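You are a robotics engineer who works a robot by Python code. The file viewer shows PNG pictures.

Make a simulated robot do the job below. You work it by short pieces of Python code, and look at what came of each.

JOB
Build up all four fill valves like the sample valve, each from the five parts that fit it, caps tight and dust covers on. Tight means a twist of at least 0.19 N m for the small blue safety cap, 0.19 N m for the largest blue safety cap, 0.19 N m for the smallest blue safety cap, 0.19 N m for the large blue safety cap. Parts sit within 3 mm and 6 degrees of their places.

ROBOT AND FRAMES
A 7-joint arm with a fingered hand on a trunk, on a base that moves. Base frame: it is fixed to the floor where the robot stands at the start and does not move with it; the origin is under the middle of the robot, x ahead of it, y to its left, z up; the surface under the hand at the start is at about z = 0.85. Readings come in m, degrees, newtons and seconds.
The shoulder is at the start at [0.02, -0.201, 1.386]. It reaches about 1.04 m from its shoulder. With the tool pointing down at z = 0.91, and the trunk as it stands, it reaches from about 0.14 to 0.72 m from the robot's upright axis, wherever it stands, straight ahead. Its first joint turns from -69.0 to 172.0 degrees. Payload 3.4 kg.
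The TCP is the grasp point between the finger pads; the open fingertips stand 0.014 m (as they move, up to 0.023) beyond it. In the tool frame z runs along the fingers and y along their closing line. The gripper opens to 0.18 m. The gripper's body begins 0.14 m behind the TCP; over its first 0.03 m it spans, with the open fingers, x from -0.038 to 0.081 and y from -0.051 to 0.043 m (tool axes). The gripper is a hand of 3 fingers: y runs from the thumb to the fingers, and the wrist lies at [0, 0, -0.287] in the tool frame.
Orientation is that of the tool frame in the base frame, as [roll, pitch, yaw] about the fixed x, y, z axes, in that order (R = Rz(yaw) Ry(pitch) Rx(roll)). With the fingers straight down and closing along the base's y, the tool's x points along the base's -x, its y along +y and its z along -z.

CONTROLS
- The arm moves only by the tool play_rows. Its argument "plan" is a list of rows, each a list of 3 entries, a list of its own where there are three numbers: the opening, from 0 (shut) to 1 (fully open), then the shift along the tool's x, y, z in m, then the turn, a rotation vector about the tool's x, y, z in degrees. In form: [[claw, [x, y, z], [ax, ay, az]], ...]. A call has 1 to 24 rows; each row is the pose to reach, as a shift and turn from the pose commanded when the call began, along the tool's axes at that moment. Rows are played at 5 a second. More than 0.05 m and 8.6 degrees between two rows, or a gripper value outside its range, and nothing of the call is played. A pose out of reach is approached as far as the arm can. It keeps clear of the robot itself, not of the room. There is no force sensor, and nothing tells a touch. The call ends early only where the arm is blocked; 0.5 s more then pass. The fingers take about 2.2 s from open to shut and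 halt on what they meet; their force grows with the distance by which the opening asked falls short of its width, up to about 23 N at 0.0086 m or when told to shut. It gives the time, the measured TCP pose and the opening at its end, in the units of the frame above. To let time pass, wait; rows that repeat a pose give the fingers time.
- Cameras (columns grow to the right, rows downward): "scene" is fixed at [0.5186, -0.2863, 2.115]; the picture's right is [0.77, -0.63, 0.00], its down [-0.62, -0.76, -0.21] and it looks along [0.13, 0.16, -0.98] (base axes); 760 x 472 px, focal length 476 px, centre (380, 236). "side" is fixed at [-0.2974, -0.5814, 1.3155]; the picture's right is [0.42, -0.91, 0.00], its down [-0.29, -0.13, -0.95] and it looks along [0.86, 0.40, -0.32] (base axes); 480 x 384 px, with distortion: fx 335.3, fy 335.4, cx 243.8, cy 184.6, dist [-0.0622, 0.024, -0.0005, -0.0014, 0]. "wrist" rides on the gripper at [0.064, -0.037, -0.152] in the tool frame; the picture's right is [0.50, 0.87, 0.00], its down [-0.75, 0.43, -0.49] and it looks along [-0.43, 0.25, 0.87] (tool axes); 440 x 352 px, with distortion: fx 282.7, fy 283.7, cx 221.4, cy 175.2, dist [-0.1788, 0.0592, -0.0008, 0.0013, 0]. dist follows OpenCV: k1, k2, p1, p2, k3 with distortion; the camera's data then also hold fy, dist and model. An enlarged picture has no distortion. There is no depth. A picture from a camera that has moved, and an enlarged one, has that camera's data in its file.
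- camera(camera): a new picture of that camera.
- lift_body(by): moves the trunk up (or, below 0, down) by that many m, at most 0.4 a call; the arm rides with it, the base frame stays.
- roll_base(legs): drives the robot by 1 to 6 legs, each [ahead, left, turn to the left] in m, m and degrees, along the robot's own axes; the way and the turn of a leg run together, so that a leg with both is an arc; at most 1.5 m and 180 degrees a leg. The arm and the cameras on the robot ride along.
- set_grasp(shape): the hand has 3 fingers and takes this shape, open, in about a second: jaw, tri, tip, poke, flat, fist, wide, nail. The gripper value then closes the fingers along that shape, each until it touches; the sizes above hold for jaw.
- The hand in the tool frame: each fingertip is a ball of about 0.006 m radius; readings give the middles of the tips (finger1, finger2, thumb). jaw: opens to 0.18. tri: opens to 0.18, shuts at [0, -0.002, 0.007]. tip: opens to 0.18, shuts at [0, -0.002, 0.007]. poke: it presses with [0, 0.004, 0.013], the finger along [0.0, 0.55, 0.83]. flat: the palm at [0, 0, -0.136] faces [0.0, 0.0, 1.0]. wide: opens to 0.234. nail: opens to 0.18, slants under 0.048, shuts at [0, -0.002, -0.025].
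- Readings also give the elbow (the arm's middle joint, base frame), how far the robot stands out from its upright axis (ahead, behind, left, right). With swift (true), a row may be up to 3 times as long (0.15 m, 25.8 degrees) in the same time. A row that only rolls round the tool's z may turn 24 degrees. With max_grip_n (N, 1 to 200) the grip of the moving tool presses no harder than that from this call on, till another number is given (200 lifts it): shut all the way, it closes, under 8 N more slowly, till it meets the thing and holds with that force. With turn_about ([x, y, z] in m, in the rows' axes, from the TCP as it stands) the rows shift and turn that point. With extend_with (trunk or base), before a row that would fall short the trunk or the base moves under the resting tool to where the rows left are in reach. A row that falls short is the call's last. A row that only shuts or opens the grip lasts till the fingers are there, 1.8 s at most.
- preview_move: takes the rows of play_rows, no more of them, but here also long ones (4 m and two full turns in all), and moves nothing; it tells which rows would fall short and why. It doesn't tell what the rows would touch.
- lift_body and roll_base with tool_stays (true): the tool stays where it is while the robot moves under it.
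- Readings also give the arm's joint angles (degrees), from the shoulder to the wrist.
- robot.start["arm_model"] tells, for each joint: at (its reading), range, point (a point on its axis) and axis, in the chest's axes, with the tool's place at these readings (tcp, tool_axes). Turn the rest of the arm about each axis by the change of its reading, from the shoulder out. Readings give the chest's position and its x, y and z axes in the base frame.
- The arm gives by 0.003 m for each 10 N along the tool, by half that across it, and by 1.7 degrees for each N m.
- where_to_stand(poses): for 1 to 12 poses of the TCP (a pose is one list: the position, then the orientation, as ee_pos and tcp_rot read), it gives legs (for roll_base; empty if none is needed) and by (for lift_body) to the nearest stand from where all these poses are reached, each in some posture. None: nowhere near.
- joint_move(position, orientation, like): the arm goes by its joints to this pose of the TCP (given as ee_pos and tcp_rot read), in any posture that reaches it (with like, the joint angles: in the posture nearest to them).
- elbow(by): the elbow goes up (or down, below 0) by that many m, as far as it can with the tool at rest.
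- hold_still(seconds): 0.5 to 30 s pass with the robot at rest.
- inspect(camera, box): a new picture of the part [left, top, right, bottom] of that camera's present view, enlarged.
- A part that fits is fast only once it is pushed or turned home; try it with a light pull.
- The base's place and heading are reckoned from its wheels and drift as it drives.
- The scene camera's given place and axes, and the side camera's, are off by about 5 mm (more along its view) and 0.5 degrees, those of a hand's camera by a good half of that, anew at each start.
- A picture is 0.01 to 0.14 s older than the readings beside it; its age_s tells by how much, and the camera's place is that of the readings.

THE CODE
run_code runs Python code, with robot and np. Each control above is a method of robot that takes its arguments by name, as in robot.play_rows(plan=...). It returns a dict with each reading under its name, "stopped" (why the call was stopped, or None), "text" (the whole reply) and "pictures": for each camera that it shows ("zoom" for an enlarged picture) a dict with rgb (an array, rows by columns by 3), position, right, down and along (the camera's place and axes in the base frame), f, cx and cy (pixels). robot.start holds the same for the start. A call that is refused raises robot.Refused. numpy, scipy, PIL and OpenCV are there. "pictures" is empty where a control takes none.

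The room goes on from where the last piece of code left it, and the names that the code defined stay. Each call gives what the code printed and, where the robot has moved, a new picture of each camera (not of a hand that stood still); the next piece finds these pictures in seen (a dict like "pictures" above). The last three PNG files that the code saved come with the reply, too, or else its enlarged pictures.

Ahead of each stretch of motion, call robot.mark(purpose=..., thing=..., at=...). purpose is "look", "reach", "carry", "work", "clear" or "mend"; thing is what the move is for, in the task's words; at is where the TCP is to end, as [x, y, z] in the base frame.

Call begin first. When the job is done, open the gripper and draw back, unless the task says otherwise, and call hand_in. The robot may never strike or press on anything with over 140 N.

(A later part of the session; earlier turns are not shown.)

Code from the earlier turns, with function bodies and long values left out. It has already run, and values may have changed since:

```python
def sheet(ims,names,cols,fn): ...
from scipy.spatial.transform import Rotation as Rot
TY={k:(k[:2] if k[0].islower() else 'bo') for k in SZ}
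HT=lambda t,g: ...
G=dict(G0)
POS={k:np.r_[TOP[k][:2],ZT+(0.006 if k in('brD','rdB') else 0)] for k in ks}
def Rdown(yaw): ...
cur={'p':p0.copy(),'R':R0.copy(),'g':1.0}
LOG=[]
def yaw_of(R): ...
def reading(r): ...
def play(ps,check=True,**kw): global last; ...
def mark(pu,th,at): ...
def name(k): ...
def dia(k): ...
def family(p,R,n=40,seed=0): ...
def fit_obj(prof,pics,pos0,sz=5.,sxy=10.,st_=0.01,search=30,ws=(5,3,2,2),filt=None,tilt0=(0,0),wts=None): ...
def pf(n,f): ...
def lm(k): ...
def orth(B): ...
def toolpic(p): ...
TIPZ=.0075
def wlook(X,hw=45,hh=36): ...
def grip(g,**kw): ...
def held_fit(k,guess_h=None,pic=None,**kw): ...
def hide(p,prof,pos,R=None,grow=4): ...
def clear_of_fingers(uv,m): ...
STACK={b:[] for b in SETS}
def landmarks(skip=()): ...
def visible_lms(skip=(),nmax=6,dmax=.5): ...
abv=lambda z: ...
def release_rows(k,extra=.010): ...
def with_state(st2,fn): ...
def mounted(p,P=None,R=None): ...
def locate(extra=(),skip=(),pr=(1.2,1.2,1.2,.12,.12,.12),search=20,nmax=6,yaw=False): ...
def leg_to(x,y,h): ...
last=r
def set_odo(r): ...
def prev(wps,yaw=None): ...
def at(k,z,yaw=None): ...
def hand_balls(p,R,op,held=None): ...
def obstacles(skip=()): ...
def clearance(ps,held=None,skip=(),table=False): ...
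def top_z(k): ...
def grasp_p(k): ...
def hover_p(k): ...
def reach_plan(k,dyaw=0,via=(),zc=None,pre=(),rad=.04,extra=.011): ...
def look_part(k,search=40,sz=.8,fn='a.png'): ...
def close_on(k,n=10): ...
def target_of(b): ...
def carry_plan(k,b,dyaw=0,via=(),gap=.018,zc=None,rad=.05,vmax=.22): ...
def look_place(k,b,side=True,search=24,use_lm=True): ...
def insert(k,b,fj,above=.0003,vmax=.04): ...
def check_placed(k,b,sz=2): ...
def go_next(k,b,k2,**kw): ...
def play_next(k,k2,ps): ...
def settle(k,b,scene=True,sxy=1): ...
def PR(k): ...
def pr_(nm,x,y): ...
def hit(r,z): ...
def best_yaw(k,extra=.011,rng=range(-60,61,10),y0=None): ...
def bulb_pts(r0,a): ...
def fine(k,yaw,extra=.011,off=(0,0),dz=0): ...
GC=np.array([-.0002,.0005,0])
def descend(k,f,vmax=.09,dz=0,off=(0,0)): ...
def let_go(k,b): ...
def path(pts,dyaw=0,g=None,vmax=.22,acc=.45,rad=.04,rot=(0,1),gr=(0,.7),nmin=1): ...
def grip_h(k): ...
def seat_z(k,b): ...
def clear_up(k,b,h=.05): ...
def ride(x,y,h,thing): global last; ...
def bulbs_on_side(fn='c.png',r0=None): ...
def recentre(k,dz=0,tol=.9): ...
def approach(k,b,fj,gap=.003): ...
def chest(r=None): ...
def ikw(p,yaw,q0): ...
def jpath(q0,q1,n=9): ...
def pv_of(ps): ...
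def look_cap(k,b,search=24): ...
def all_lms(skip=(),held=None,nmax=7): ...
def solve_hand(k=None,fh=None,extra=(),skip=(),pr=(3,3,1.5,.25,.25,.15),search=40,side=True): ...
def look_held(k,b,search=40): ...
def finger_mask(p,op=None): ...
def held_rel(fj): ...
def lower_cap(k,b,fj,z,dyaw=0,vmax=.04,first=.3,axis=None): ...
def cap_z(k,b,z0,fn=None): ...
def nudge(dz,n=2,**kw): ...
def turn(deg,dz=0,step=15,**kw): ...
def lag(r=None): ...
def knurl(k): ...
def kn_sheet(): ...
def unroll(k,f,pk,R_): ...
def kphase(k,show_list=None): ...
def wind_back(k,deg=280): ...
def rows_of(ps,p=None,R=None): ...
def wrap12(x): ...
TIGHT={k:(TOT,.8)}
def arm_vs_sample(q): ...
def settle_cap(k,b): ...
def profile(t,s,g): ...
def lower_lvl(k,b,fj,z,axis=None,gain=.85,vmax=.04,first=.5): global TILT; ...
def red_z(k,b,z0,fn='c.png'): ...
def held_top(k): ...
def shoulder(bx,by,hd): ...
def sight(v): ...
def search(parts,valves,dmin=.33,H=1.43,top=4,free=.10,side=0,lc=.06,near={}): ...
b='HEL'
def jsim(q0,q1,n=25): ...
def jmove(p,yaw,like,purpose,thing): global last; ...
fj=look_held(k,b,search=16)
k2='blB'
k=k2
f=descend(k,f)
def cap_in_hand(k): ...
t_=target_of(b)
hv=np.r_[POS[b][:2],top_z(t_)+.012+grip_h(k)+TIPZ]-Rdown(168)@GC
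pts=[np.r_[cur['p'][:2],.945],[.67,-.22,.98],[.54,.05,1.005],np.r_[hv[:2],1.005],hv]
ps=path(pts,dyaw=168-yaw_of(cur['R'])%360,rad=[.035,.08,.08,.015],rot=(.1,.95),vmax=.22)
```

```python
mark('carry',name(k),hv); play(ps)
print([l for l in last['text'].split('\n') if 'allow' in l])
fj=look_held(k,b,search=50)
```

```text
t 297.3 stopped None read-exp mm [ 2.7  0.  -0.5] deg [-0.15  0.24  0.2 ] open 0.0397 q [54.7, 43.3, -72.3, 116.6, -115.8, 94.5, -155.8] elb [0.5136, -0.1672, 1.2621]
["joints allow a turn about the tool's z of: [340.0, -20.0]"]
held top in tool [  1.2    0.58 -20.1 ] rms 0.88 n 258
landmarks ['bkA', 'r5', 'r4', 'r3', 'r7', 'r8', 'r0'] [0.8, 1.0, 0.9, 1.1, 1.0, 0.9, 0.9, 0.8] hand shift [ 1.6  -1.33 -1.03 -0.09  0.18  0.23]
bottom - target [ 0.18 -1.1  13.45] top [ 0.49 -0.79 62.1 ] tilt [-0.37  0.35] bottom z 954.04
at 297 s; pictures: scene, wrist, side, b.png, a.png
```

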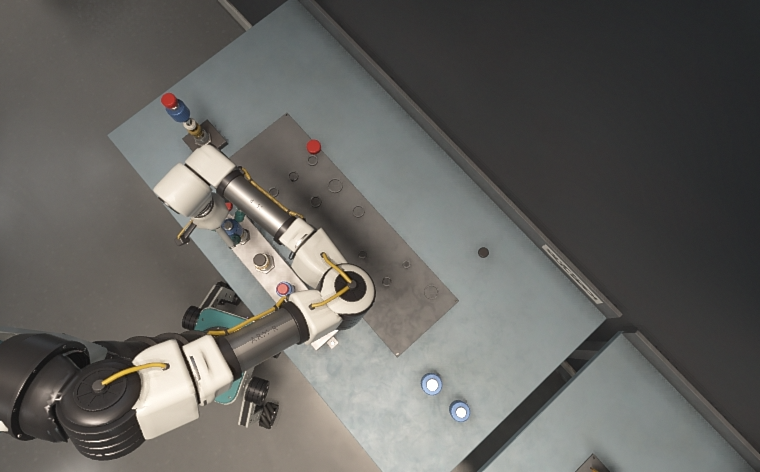

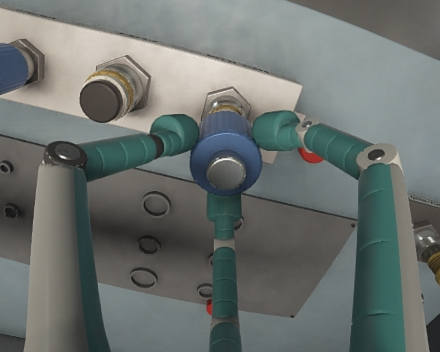

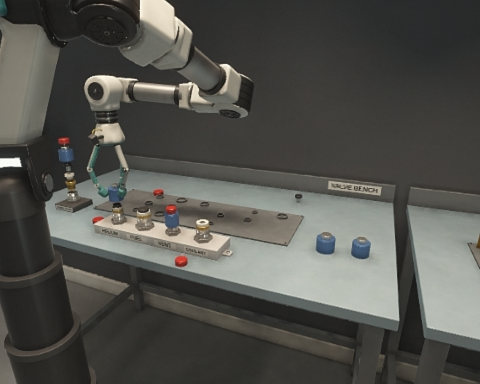

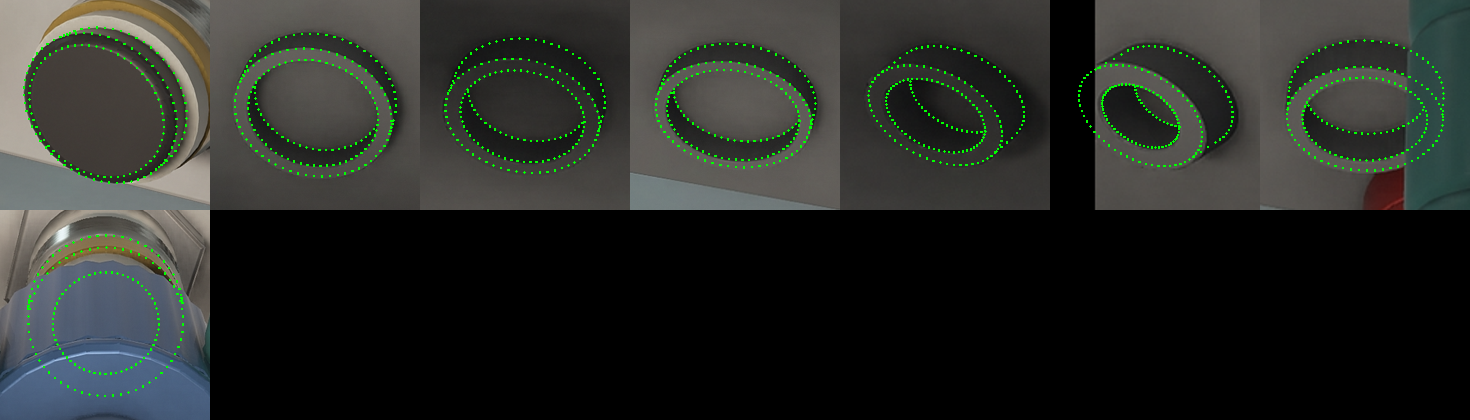

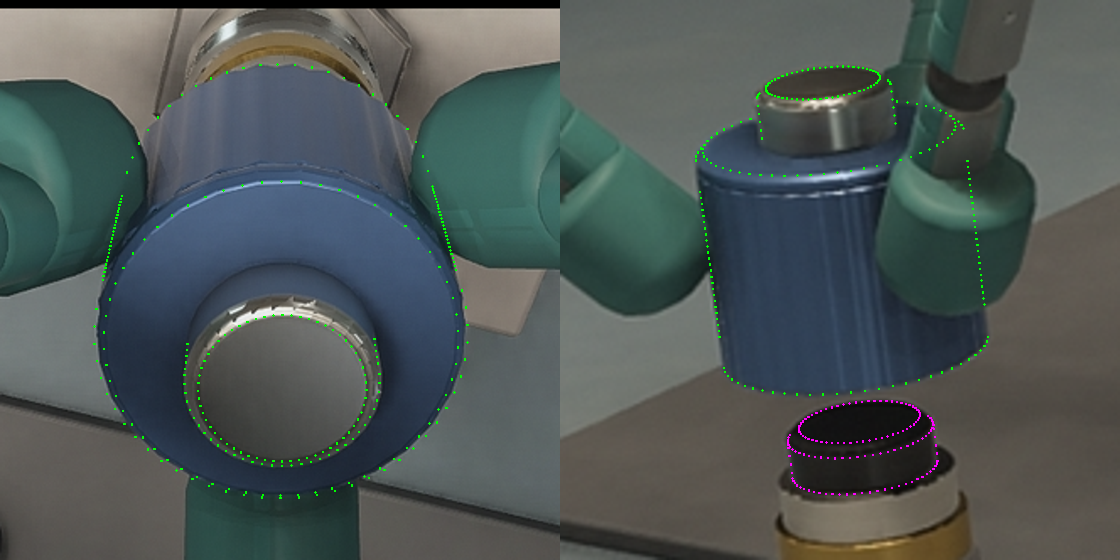

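```python
lower_cap(k,b,fj,.9265)
fj=look_held(k,b,search=16)
print('bottom - body axis',((fj['pos'][:2]-POS[b][:2])*1000).round(2))
```

```text
move [ -0.27   1.01 -27.54]
t 298.8 stopped None read-exp mm [-0.1  3.8  1.7] deg [ 0.2  -0.04  0.2 ] open 0.0397 q [52.8, 43.0, -73.8, 114.8, -118.7, 91.6, -156.6] elb [0.5104, -0.1668, 1.2549]
held top in tool [  1.45   0.63 -20.53] rms 0.75 n 249
landmarks ['bkA', 'r5', 'r4', 'r3', 'rdC', 'r0'] [0.8, 1.0, 1.0, 1.1, 1.0, 1.0] hand shift [-0.15  1.67  0.23  0.13 -0.05  0.26]
bottom - target [ -0.06   1.88 -14.11] top [-0.02  2.01 34.55] tilt [-0.15  0.05] bottom z 926.48
bottom - body axis [-0.06  1.88]
at 299 s; pictures: scene, wrist, side, b.png, a.png
```

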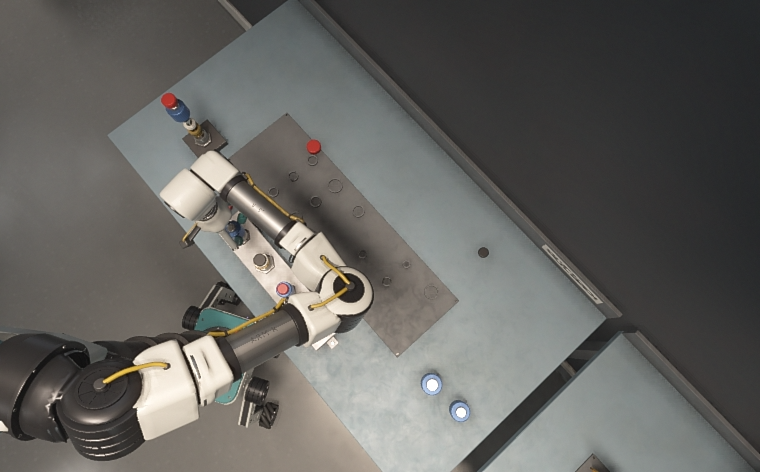

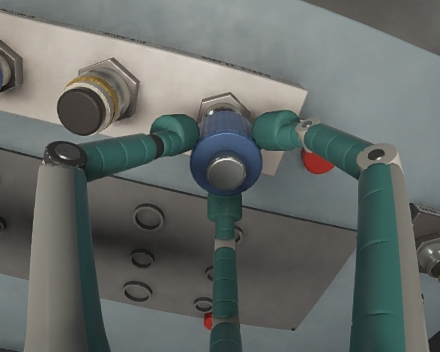

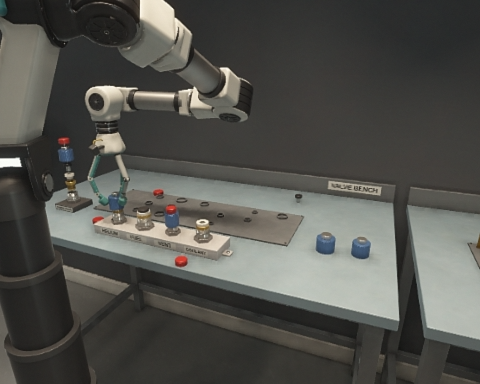

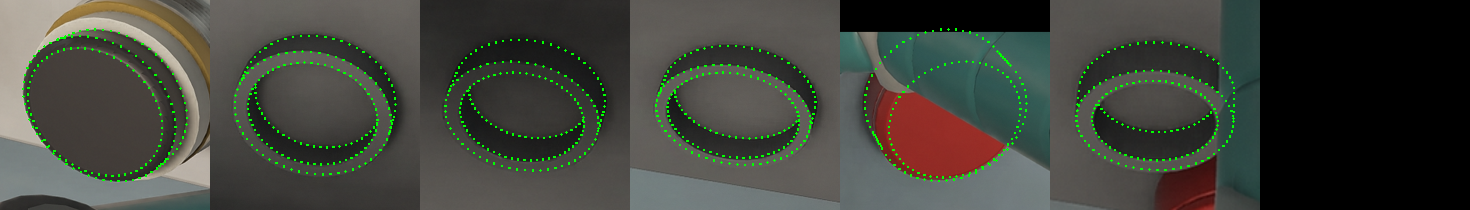

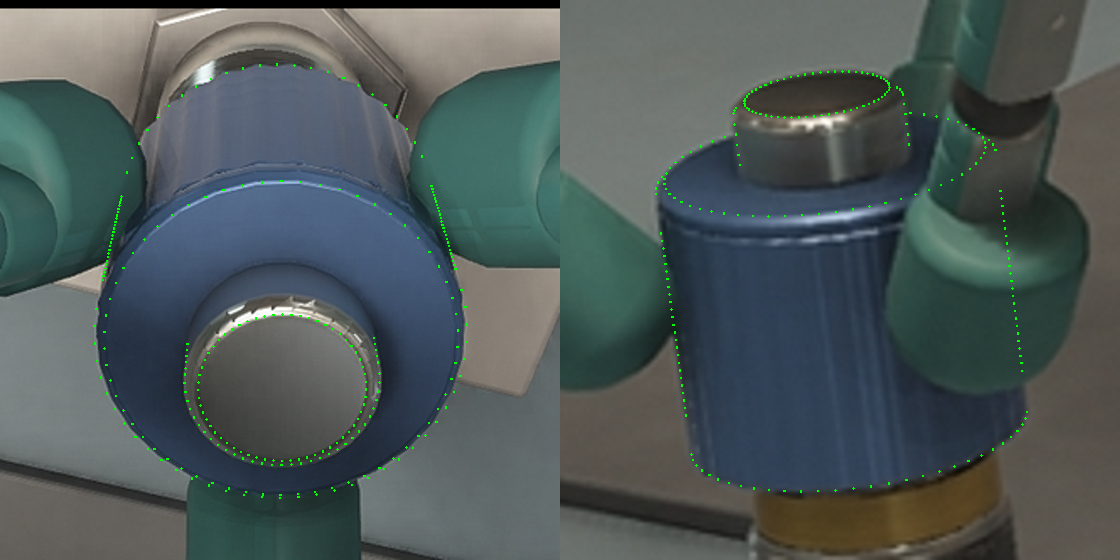

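```python
z_free=last['ee_pos'][2]; zc0=cur['p'][2]
lower_cap(k,b,fj,.9100,first=.12,vmax=.03)
print('commanded',(cur['p'][2]-zc0)*1000,'read',(last['ee_pos'][2]-z_free)*1000)
print(cap_z(k,b,.9117,'c.png'))
pc=cur['p'].copy(); fj=look_held(k,b,search=16)
print('bottom - body axis',((fj['pos'][:2]-POS[b][:2])*1000).round(2),'cur shift',((cur['p']-pc)*1000).round(2),'lag',lag())
```

```text
move [  0.04  -1.92 -16.48]
t 300.3 stopped None read-exp mm [-0.1  2.4  3. ] deg [ 0.27 -0.16  0.2 ] open 0.0398 q [51.6, 43.2, -74.6, 114.0, -120.0, 89.9, -157.1] elb [0.5082, -0.1701, 1.2488]
commanded -16.482388827981033 read -14.900000000000023
(np.float64(0.9118329242441582), array([-0.14552602,  0.13239569]), np.float64(0.39834749522759105))
held top in tool [  1.57   0.56 -21.18] rms 0.75 n 246
landmarks ['bkA', 'r5', 'r4', 'r3', 'rdC', 'r0'] [0.7, 0.9, 1.0, 1.1, 0.9, 1.0] hand shift [-0.38 -0.25  1.66  0.32 -0.05  0.26]
bottom - target [ -0.27   0.03 -28.61] top [-0.37 -0.2  20.04] tilt [ 0.27 -0.13] bottom z 911.98
bottom - body axis [-0.27  0.03] cur shift [-0.38 -0.25  1.66] lag 0.2
at 300 s; pictures: scene, wrist, side, c.png, b.png, a.png
```

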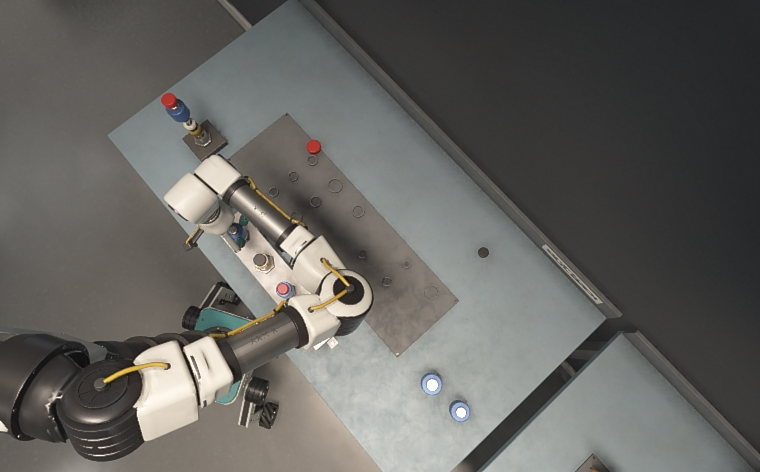

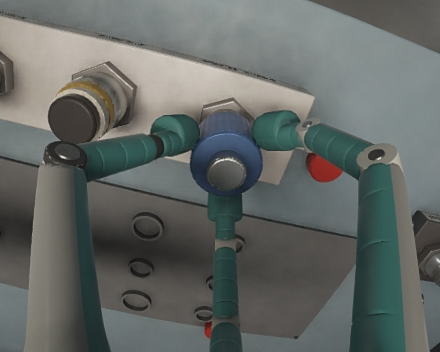

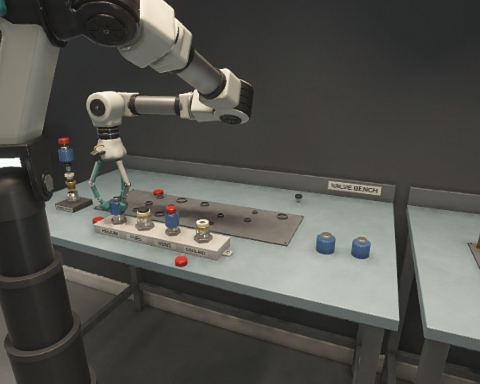

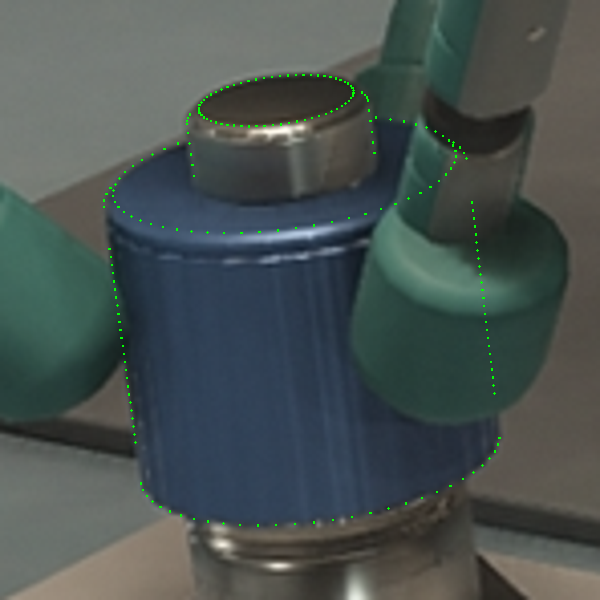

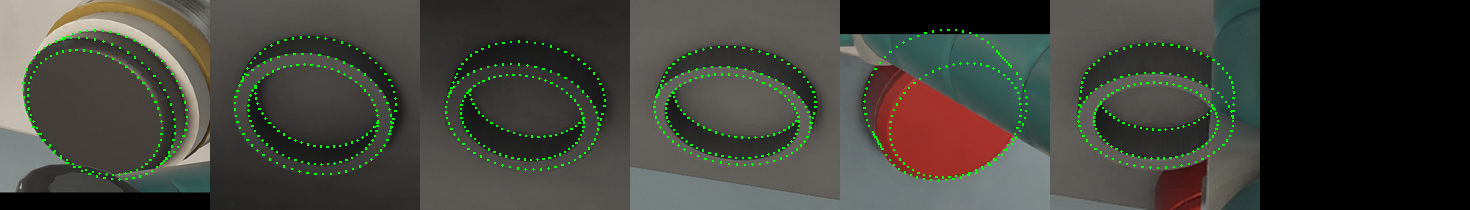

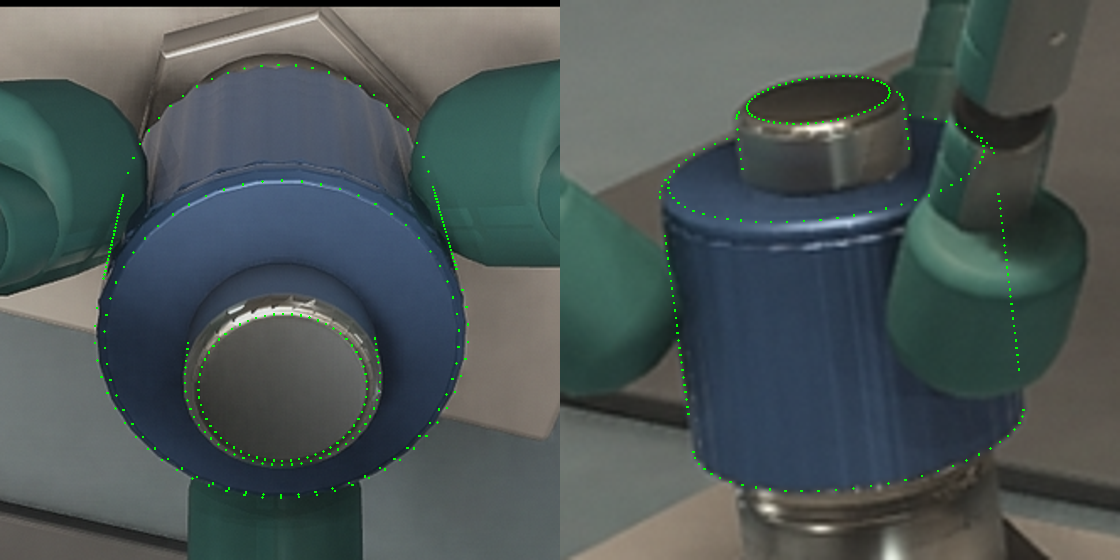

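```python
CAPC=held_rel(fj)[0]*[1,1,0]; print(CAPC*1000)
TOT=0
mark('work',name(k),cur['p']); turn(290,-.002*290/360,step=20); TOT+=290
print('lag',lag(),'z',cap_z(k,b,.9102,'c.png'),last['fingertips'])
```

```text
[1.07046226 0.95287213 0.        ]
t 304.2 stopped None read-exp mm [0.9 2.4 2.1] deg [ 0.12 -0.19  0.4 ] open 0.0391 q [33.1, 37.6, -51.6, 114.9, -130.6, 103.0, 122.8] elb [0.4505, -0.1796, 1.1716]
lag 0.4 z (np.float64(0.9102456437340037), array([-0.09133237,  0.10672046]), np.float64(0.44174986406025557)) [[0.0214, 0.0129, 0.0072], [-0.0221, 0.012, 0.0067], [0.0002, -0.0239, 0.0068]]
at 304 s; pictures: scene, wrist, side, c.png
```

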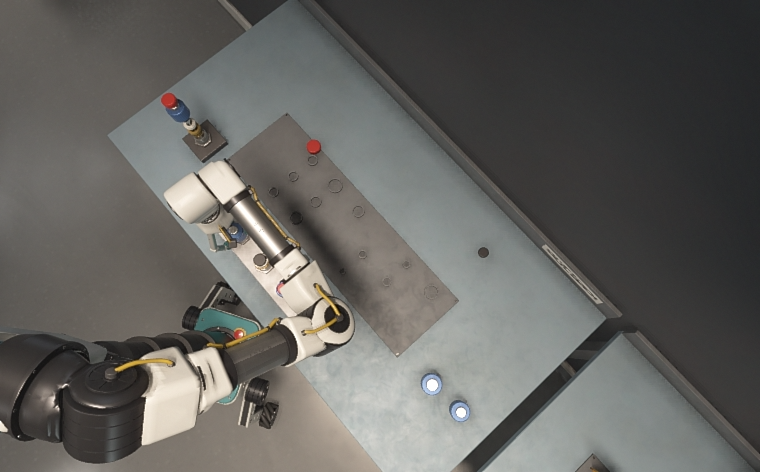

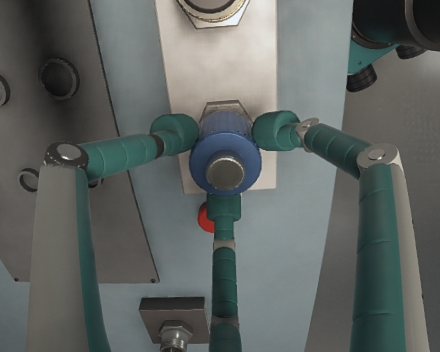

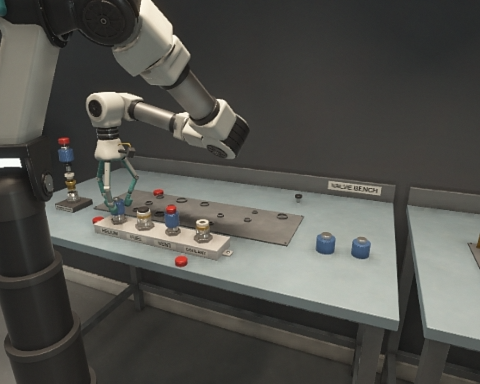

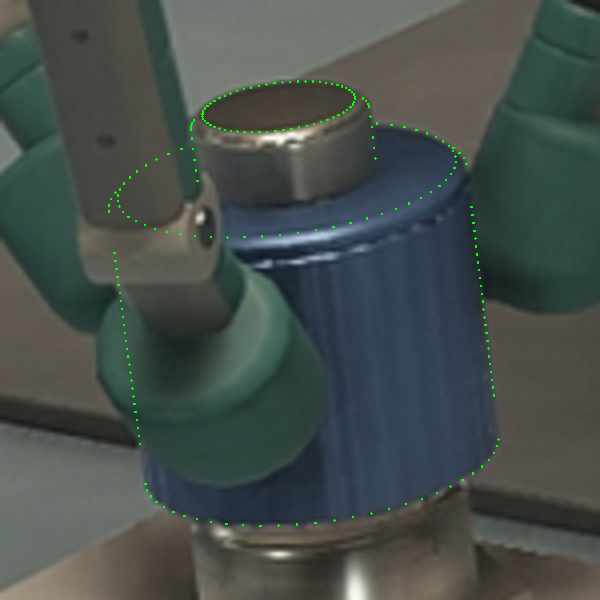

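```python
def stroke(k,b,back,fwd,n=12):
    global CAPC,TOT
    POS[k]=np.r_[POS[b][:2],.9118-.002*TOT/360]
    t=wind_back(k,back); CAPC=t*[1,1,0]
    if np.hypot(*(t[:2]-GC[:2]))>.0025: raise RuntimeError('off centre')
    l0=lag(); grip(0,max_grip_n=n); l1=lag()
    turn(fwd,-.002*fwd/360,step=20); TOT+=fwd
    z=cap_z(k,b,.9118-.002*TOT/360,'c.png')
    print('TOT',TOT,'lag open',l0,'shut',l1,'end',lag(),'z %.2f expected %.2f'%(z[0]*1000,911.8-2*TOT/360),z[1].round(2),round(z[2],2))
    return z[0]
z=stroke(k,b,290,290)
if abs(z-(.9118-.002*TOT/360))<.0005: z=stroke(k,b,290,290)
```

```text
t 308.9 stopped None read-exp mm [ 1.2 -0.  -0.9] deg [ 0.34  0.13 -0.2 ] open 0.0556 q [68.3, 43.2, -95.2, 113.0, -113.0, 78.1, -151.0] elb [0.536, -0.1524, 1.3124]
cap bottom in tool [ 1.49  0.38 26.06] rms 0.76
t 310.1 stopped None read-exp mm [0.1 2.8 2.5] deg [ 0.34  0.13 -0.3 ] open 0.0404 q [68.2, 43.0, -95.2, 112.8, -113.0, 78.1, -150.9] elb [0.536, -0.1524, 1.3124]
t 314.0 stopped None read-exp mm [-1.5  0.5  2.4] deg [-0.   0.   0.1] open 0.0407 q [32.7, 37.1, -51.4, 114.4, -131.0, 103.0, 122.7] elb [0.448, -0.1784, 1.1692]
TOT 580 lag open -0.2 shut -0.3 end 0.1 z 908.69 expected 908.58 [-0.07  0.11] 0.44
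t 318.7 stopped None read-exp mm [-0.9  2.4  2.3] deg [ 0.43  0.11 -0.1 ] open 0.0541 q [68.3, 42.8, -95.5, 112.6, -113.1, 77.7, -150.8] elb [0.54, -0.1461, 1.312]
cap bottom in tool [ 0.23 -1.9  25.6 ] rms 0.80
t 320.1 stopped None read-exp mm [0.1 0.5 2.6] deg [ 0.43  0.11 -0.2 ] open 0.0393 q [68.2, 42.8, -95.5, 112.6, -113.2, 77.8, -150.7] elb [0.54, -0.1461, 1.312]
t 324.0 stopped None read-exp mm [0.5 1.9 2. ] deg [-0.17  0.11  0.2 ] open 0.0389 q [32.9, 37.3, -52.0, 114.3, -130.7, 102.5, 122.9] elb [0.4505, -0.1813, 1.1683]
TOT 870 lag open -0.1 shut -0.2 end 0.2 z 907.07 expected 906.97 [-0.04  0.07] 0.46
at 324 s; pictures: scene, wrist, side, c.png
```

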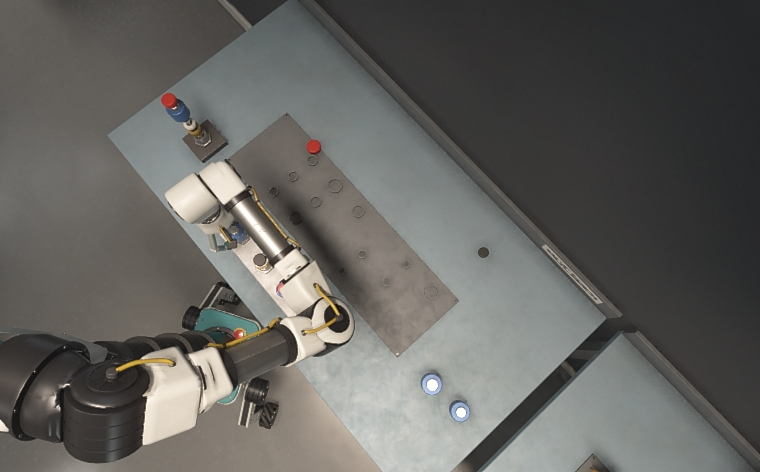

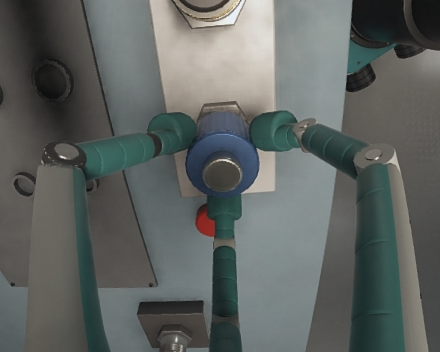

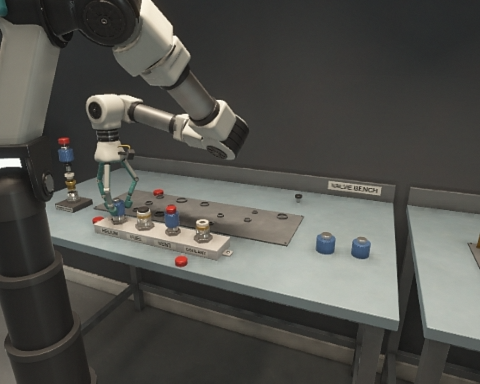

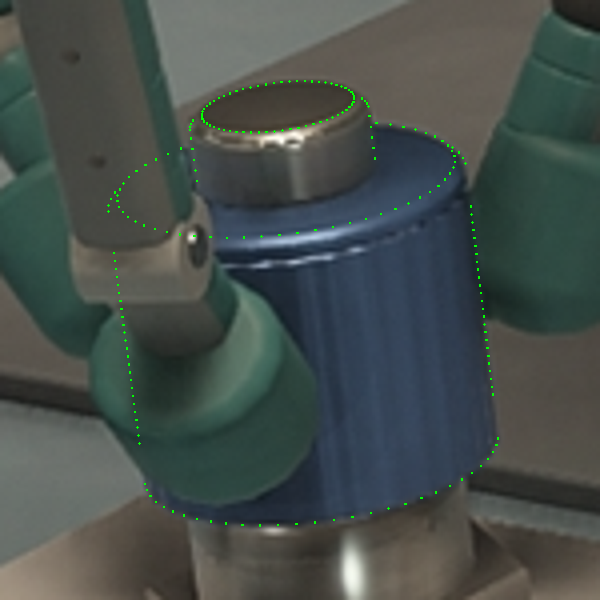

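```python
print(TIGHT)
z=stroke(k,b,240,200,n=22)
UN=[]; print(kphase(k)); UN[-1].save('a.png')
```

```text
{'blA': (1109, 0.8)}
t 328.1 stopped None read-exp mm [0.8 1.4 3.1] deg [0.09 0.05 0.1 ] open 0.0556 q [63.5, 43.0, -89.9, 113.0, -115.3, 81.3, -102.2] elb [0.5306, -0.1543, 1.2951]
cap bottom in tool [-1.06  1.04 25.83] rms 0.70
t 329.6 stopped None read-exp mm [0.6 1.9 2.4] deg [0.09 0.05 0.1 ] open 0.0386 q [63.5, 43.0, -90.0, 113.0, -115.4, 81.3, -102.2] elb [0.5306, -0.1543, 1.2951]
t 333.0 stopped None read-exp mm [0.2 2.1 2.2] deg [0.04 0.41 0.5 ] open 0.0391 q [39.3, 40.2, -60.1, 113.6, -126.3, 97.6, 86.2] elb [0.4734, -0.1813, 1.1938]
TOT 1070 lag open 0.1 shut 0.1 end 0.5 z 905.95 expected 905.86 [-0.04  0.04] 0.43
(-4.48, 1.37)
at 333 s; pictures: scene, wrist, side, c.png, a.png
```

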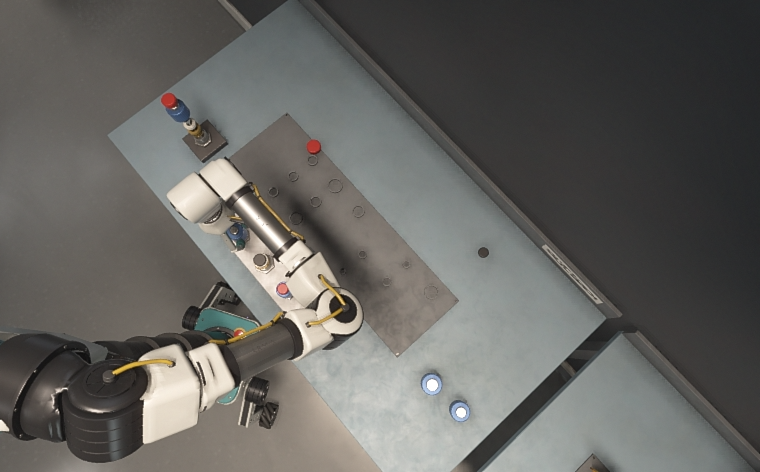

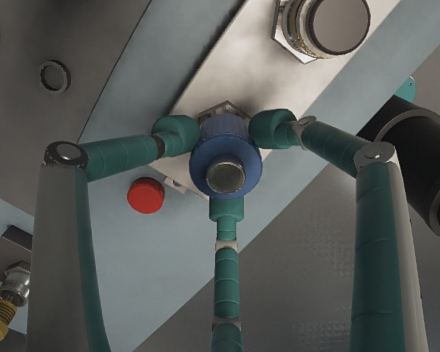

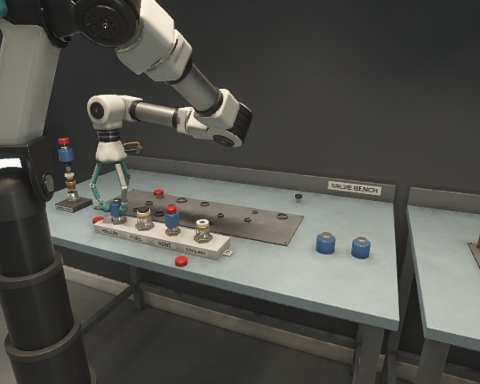

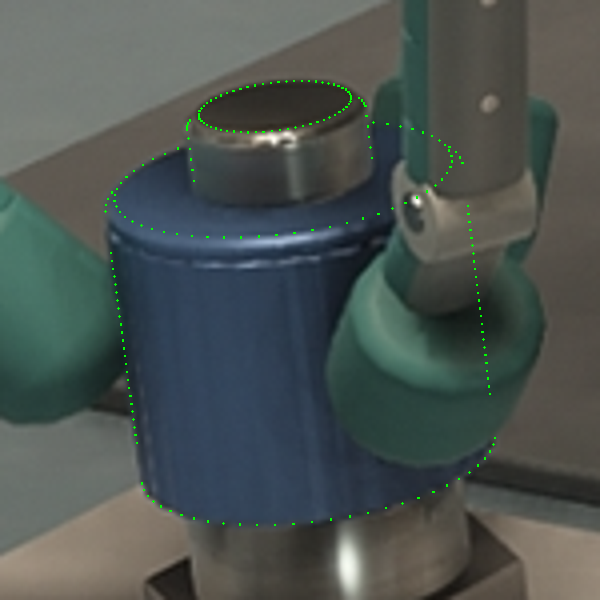

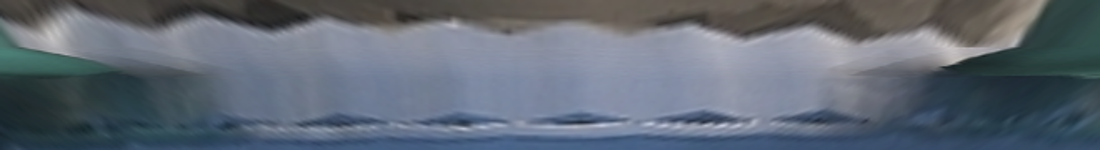

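```python
def tighten(k,b,d):
    global TOT
    mark('work',name(k),cur['p']); turn(d,-.002*d/360*.5,step=8); TOT+=d
    z=cap_z(k,b,.9058)
    print('TOT',TOT,'lag',lag(),'phase',kphase(k),'z %.2f'%(z[0]*1000),last['fingertips'])
    sheet(UN[-5:],['']*5,1,'a.png')
tighten(k,b,17)
```

```text
t 334.6 stopped None read-exp mm [0.  2.1 2.3] deg [0.04 0.3  1.  ] open 0.0391 q [36.8, 39.4, -57.0, 113.9, -127.8, 99.3, 101.6] elb [0.4669, -0.1792, 1.185]
TOT 1087 lag 1.0 phase (-3.98, 1.59) z 905.80 [[0.0214, 0.0103, 0.0063], [-0.0208, 0.0128, 0.007], [-0.0004, -0.0239, 0.0058]]
at 335 s; pictures: scene, wrist, side, a.png
```

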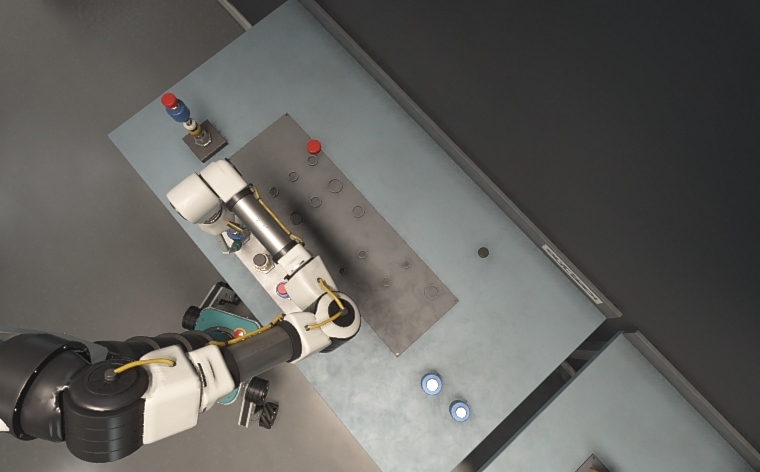

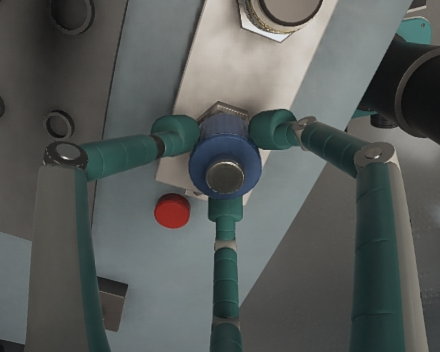

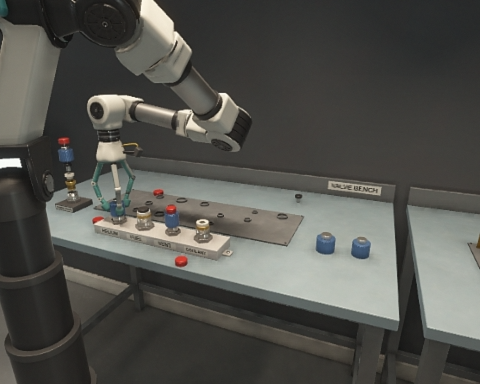

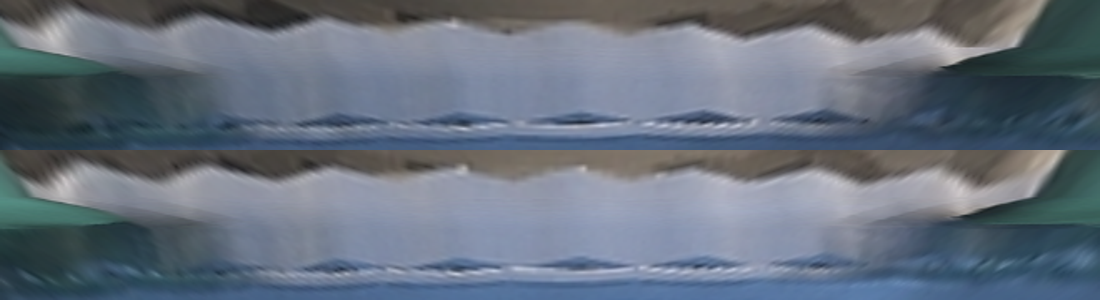

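```python
TIGHT[k]=(TOT,lag()); POS[k]=np.r_[POS[b][:2],.9058]; STACK[b].append(k)
k2='rdD'
for y in (303,313,323,333,343): print(y,fine(k2,y,dz=-.0004))
pre=release_rows(k,.012)[0]
dy=328-yaw_of(cur['R'])%360; print(dy,cur['p'])
for via in ([(.37,.0,1.0)],[(.44,.02,1.0),(.38,-.12,.99)]):
    ps=reach_plan(k2,dyaw=dy,via=via,zc=1.0,pre=pre,rad=.025)
    print(len(ps),with_state({'g':pre[0][2]},lambda:clearance(ps))[1],pv_of(ps))
gp=grasp_p(k2); H=POS['HEL']
print(prev([(*cur['p'][:2],1.0),(.37,0,1.0,290),(*gp[:2],.95,328),(*gp,328),(*gp[:2],.95,328),(.34,0,1.0,322),(*H[:2],1.0,317),(*H[:2],.955,317)]))
c,A=chest(); F=family(A.T@(gp-c),A.T@Rdown(328),n=60)
for f_ in F[::3]: print(f_[:7].round(0),(A@f_[7:]+c).round(2))
```

```text
303 table 0.0 manifold 1.2 rdD 5.6 tab 31.1
313 table 0.0 manifold 5.2 rdD 5.6 tab 35.0
323 table 0.0 rdD 5.6 manifold 10.1 tab 39.9
333 table 0.0 rdD 5.6 manifold 15.4 COO 41.2
343 table 0.0 rdD 5.6 manifold 9.8 COO 34.6
67.00000000000006 [0.39898364 0.15779937 0.93163568]
14 VEN 2 HEL 4 manifold 15 every row is in reach
14 HEL 4 VEN 14 manifold 15 every row is in reach
would fall short: row 6 (row 6: joint 4 at its end (1 is at the shoulder); short by 0.123 m and 6.0 degrees; another posture of the arm reaches the last pose; with extend_with the robot looks for a place from which the rows are in reach)
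[ -29.  -23.   20.  140.   -9. -105.  125.] [-0.03 -0.08  1.1 ]
[ -37.   -9.   10.  141.   -1. -104.  142.] [-0.03 -0.18  1.1 ]
[ -46.   61.    2.  134. -139.   74.   14.] [ 0.26 -0.46  1.27]
[ 77. -23. 137. 134. -42. -66.  29.] [0.38 0.19 1.32]
[ 78. -22. 137. 134. -42. -65.  28.] [0.39 0.19 1.33]
[ 79. -21. 138. 134. -42. -64.  26.] [0.4  0.18 1.33]
[  -9.   81.  -44.  134. -138.   62.   36.] [ 0.38 -0.42  1.34]
[  -6.   82.  -48.  134. -138.   62.   36.] [ 0.39 -0.42  1.35]
[  21.   83.  -76.  134. -139.   60.   40.] [ 0.41 -0.41  1.36]
[  37.   83.  -93.  134. -139.   59.   42.] [ 0.42 -0.4   1.36]
[  52.   82. -109.  134. -139.   58.   44.] [ 0.43 -0.39  1.37]
[  61.   81. -118.  134. -139.   57.   46.] [ 0.43 -0.39  1.37]
at 335 s; pictures: scene, wrist, side
```

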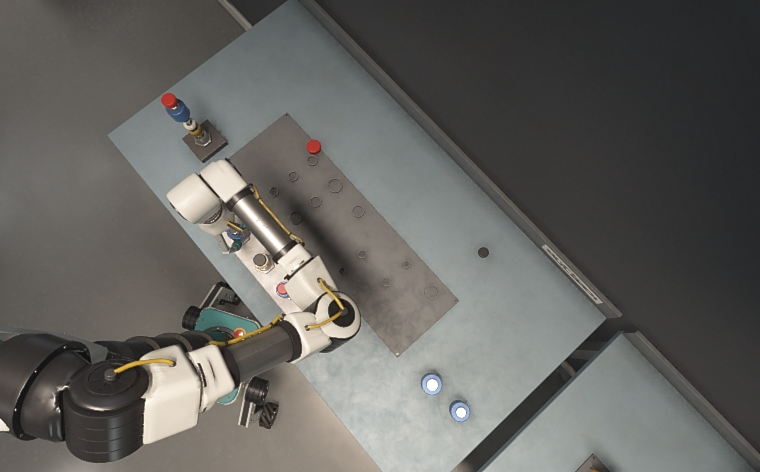

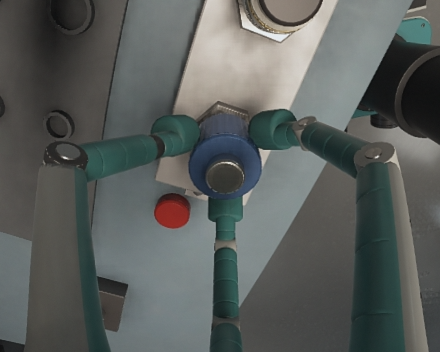

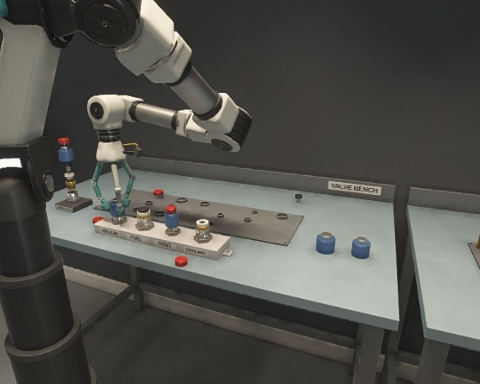

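```python
hv=hover_p(k2)
pts=[np.r_[cur['p'][:2],1.005],[.465,.06,1.01],[.45,-.10,1.005],[hv[0]+.012,hv[1],.975],hv]
ps=pre+with_state(dict(g=pre[0][2]),lambda:path(pts,dyaw=333-yaw_of(cur['R'])%360,g=(dia(k2)+.011)/.18,rad=[.02,.06,.06,.03],rot=(.15,.85),gr=(.25,.7)))
print(len(ps),with_state({'g':pre[0][2]},lambda:clearance(ps))[1],pv_of(ps))
print(prev([(*cur['p'][:2],1.0),(.465,.06,1.01,285),(.45,-.1,1.005,310),(.38,-.115,.985,325),(*gp[:2],.95,333),(*gp,333),(*gp[:2],.95,333),(.38,-.115,.99,330),(.45,-.1,1.01,328),(.465,.06,1.01,322),(*H[:2],1.0,317),(*H[:2],.955,317)]))
q=np.array(last['joint angles'])
for p,R,g in ps[::2]:
    q,e,P=ikw(p,yaw_of(R),q); print(p.round(3),q.round(0),P[3].round(2))
```

```text
17 HEL 4 manifold 17 rdD 19 every row is in reach
every row is in reach
[0.399 0.158 0.932] [  36.   40.  -57.  114. -128.   98.  102.] [ 0.46 -0.19  1.19]
[0.399 0.158 0.96 ] [  38.   40.  -55.  116. -125.  102.  103.] [ 0.46 -0.19  1.19]
[0.421 0.126 1.007] [  41.   47.  -52.  120. -119.  104.   98.] [ 0.48 -0.22  1.22]
[0.454 0.056 1.009] [  37.   60.  -49.  123. -114.   96.   75.] [ 0.47 -0.3   1.27]
[ 0.457 -0.021  1.007] [  33.   76.  -50.  127. -109.   84.   54.] [ 0.44 -0.38  1.34]
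[ 0.432 -0.092  1.   ] [  28.   92.  -55.  132. -108.   69.   35.] [ 0.4  -0.42  1.42]
[ 0.362 -0.117  0.98 ] [  23.   95.  -61.  141. -118.   63.   30.] [ 0.39 -0.43  1.44]
[ 0.325 -0.122  0.922] [  17.   89.  -66.  140. -132.   62.   33.] [ 0.4  -0.42  1.4 ]
[ 0.321 -0.122  0.894] [  15.   85.  -68.  137. -136.   61.   34.] [ 0.4  -0.42  1.37]
at 335 s; pictures: scene, wrist, side
```

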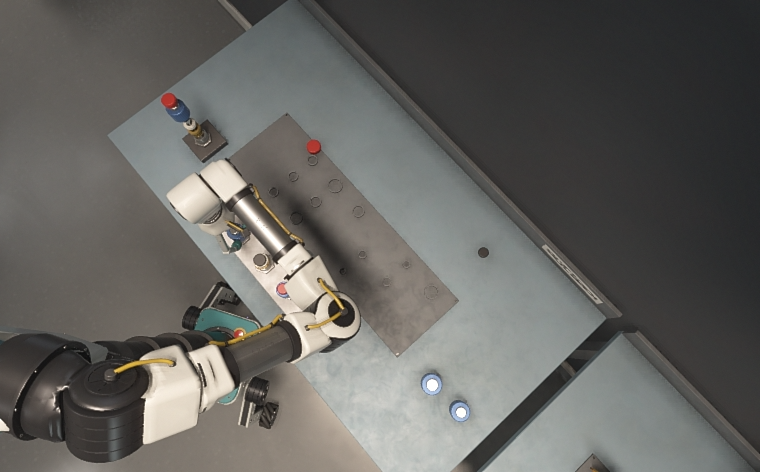

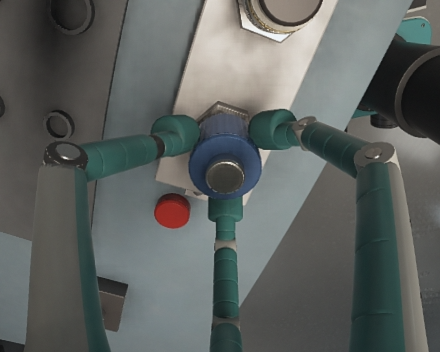

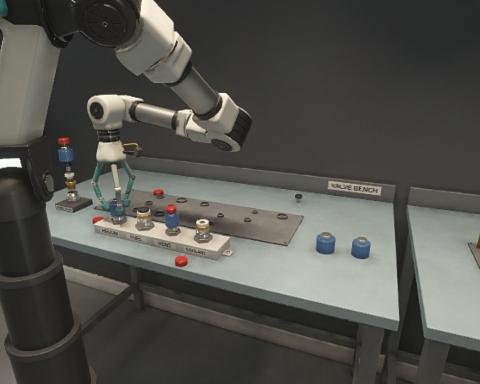

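```python
play_next(k,k2,ps)
print('lag on release',np.degrees(Rot.from_matrix(reading(LOG[-2][1])[1]@LOG[-2][0]['R'].T).as_rotvec())[2].round(2))
settle_cap(k,b)
k=k2; f=look_part(k,search=50)
```

```text
t 336.8 stopped None read-exp mm [0.3 2.8 3.3] deg [0.06 0.4  0.1 ] open 0.0549 q [36.7, 39.4, -56.7, 113.8, -127.7, 99.4, 102.2] elb [0.4644, -0.1794, 1.189]
t 340.6 stopped None read-exp mm [1.3 0.8 2.7] deg [0.14 0.27 0.1 ] open 0.0418 q [16.9, 84.6, -68.4, 137.8, -135.7, 62.8, 34.4] elb [0.4132, -0.4114, 1.3699]
lag on release 0.1
blB sits: top - body axis mm [ 0.05 -0.46] bottom z 905.82 top z 954.47 tilt [0.7 0.3] rms 0.71
rdD seen - mapped mm [ 0.12 -0.99 -2.39] rms 0.59 n 193
at 341 s; pictures: scene, wrist, side, c.png, a.png
```

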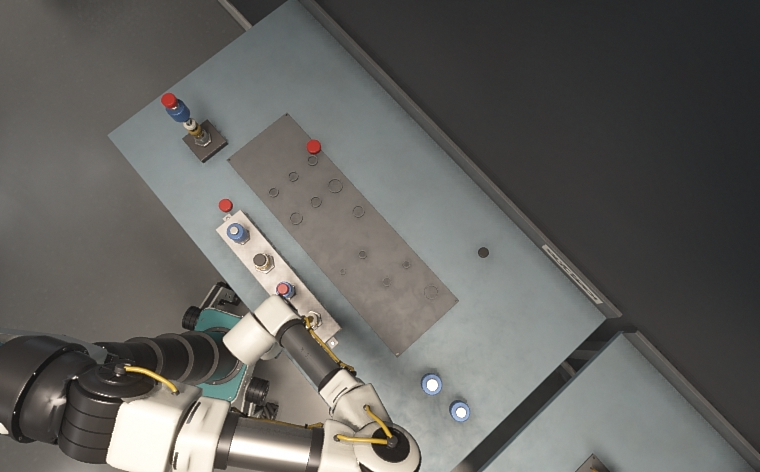

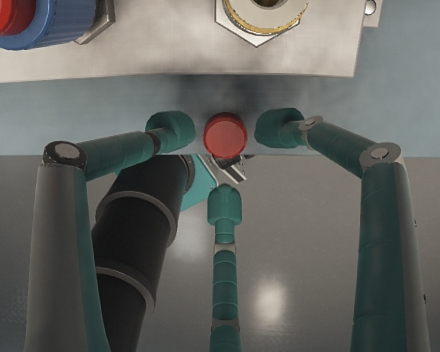

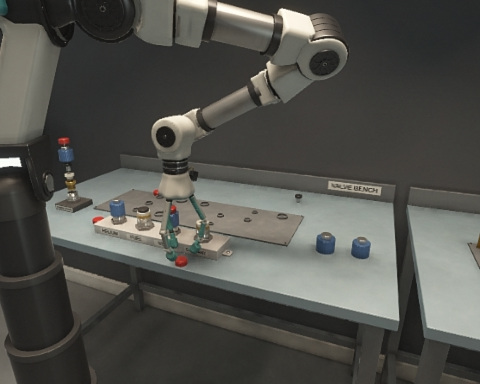

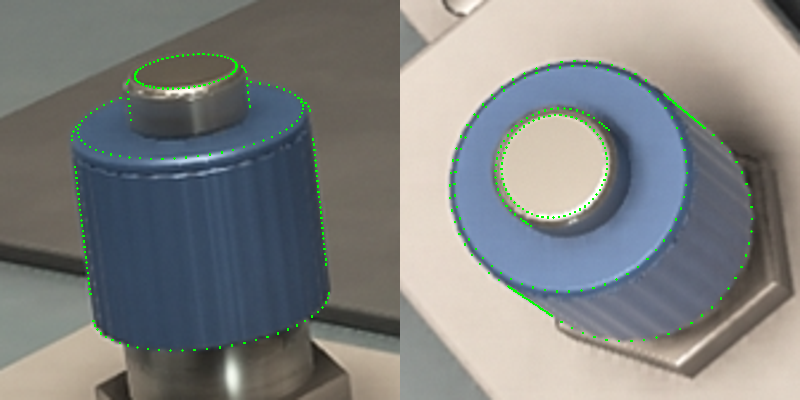

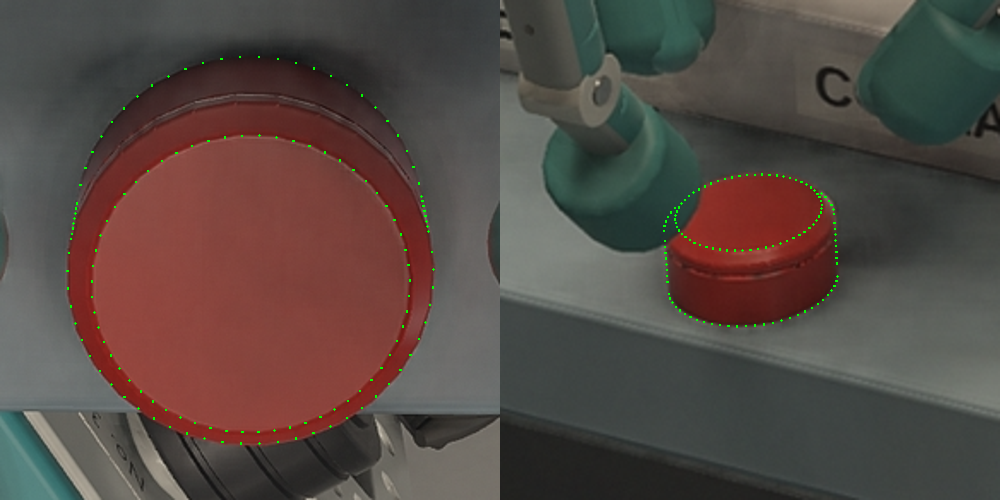

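```python
f=descend(k,f,vmax=.06,dz=-.0002)
bulbs_on_side()
close_on(k,12); held_top(k)
cb=STACK[b][3]; hv=np.r_[POS[cb][:2],top_z(cb)+.010+grip_h(k)+TIPZ]-Rdown(317)@GC
pts=[[cur['p'][0],cur['p'][1],.93],[.345,-.12,.975],[.45,-.10,1.005],[.465,.06,1.01],np.r_[hv[:2],1.005],hv]
ps=path(pts,dyaw=317-yaw_of(cur['R'])%360,rad=[.03,.03,.06,.06,.015],rot=(.3,.9))
print(len(ps),clearance(ps,held=k)[1],pv_of(ps))
```

```text
clear table 0.2 rdD 5.6 manifold 15.4 COO 41.2
t 341.8 stopped None read-exp mm [-0.2  1.   0.4] deg [0.14 0.27 0.1 ] open 0.0418 q [15.4, 81.7, -69.5, 134.1, -138.4, 61.4, 34.3] elb [0.415, -0.4032, 1.3491]
at the grasp: seen - expected [ 0.53 -0.47 -0.26] rms 0.58 n 196
t 343.1 stopped None read-exp mm [-0.1  1.   0.4] deg [0.14 0.27 0.1 ] open 0.0283 q [15.3, 81.7, -69.5, 134.1, -138.4, 61.4, 34.3] elb [0.415, -0.4032, 1.3491]
tips [[0.018, 0.0109, 0.0067], [-0.0168, 0.0091, 0.0069], [-0.0002, -0.0172, 0.0061]]
held top in tool [0.64 2.89 3.55] rms 0.54 n 156
14 HEL 10 manifold 16 VEN 22 every row is in reach
at 343 s; pictures: scene, wrist, side, c.png
```

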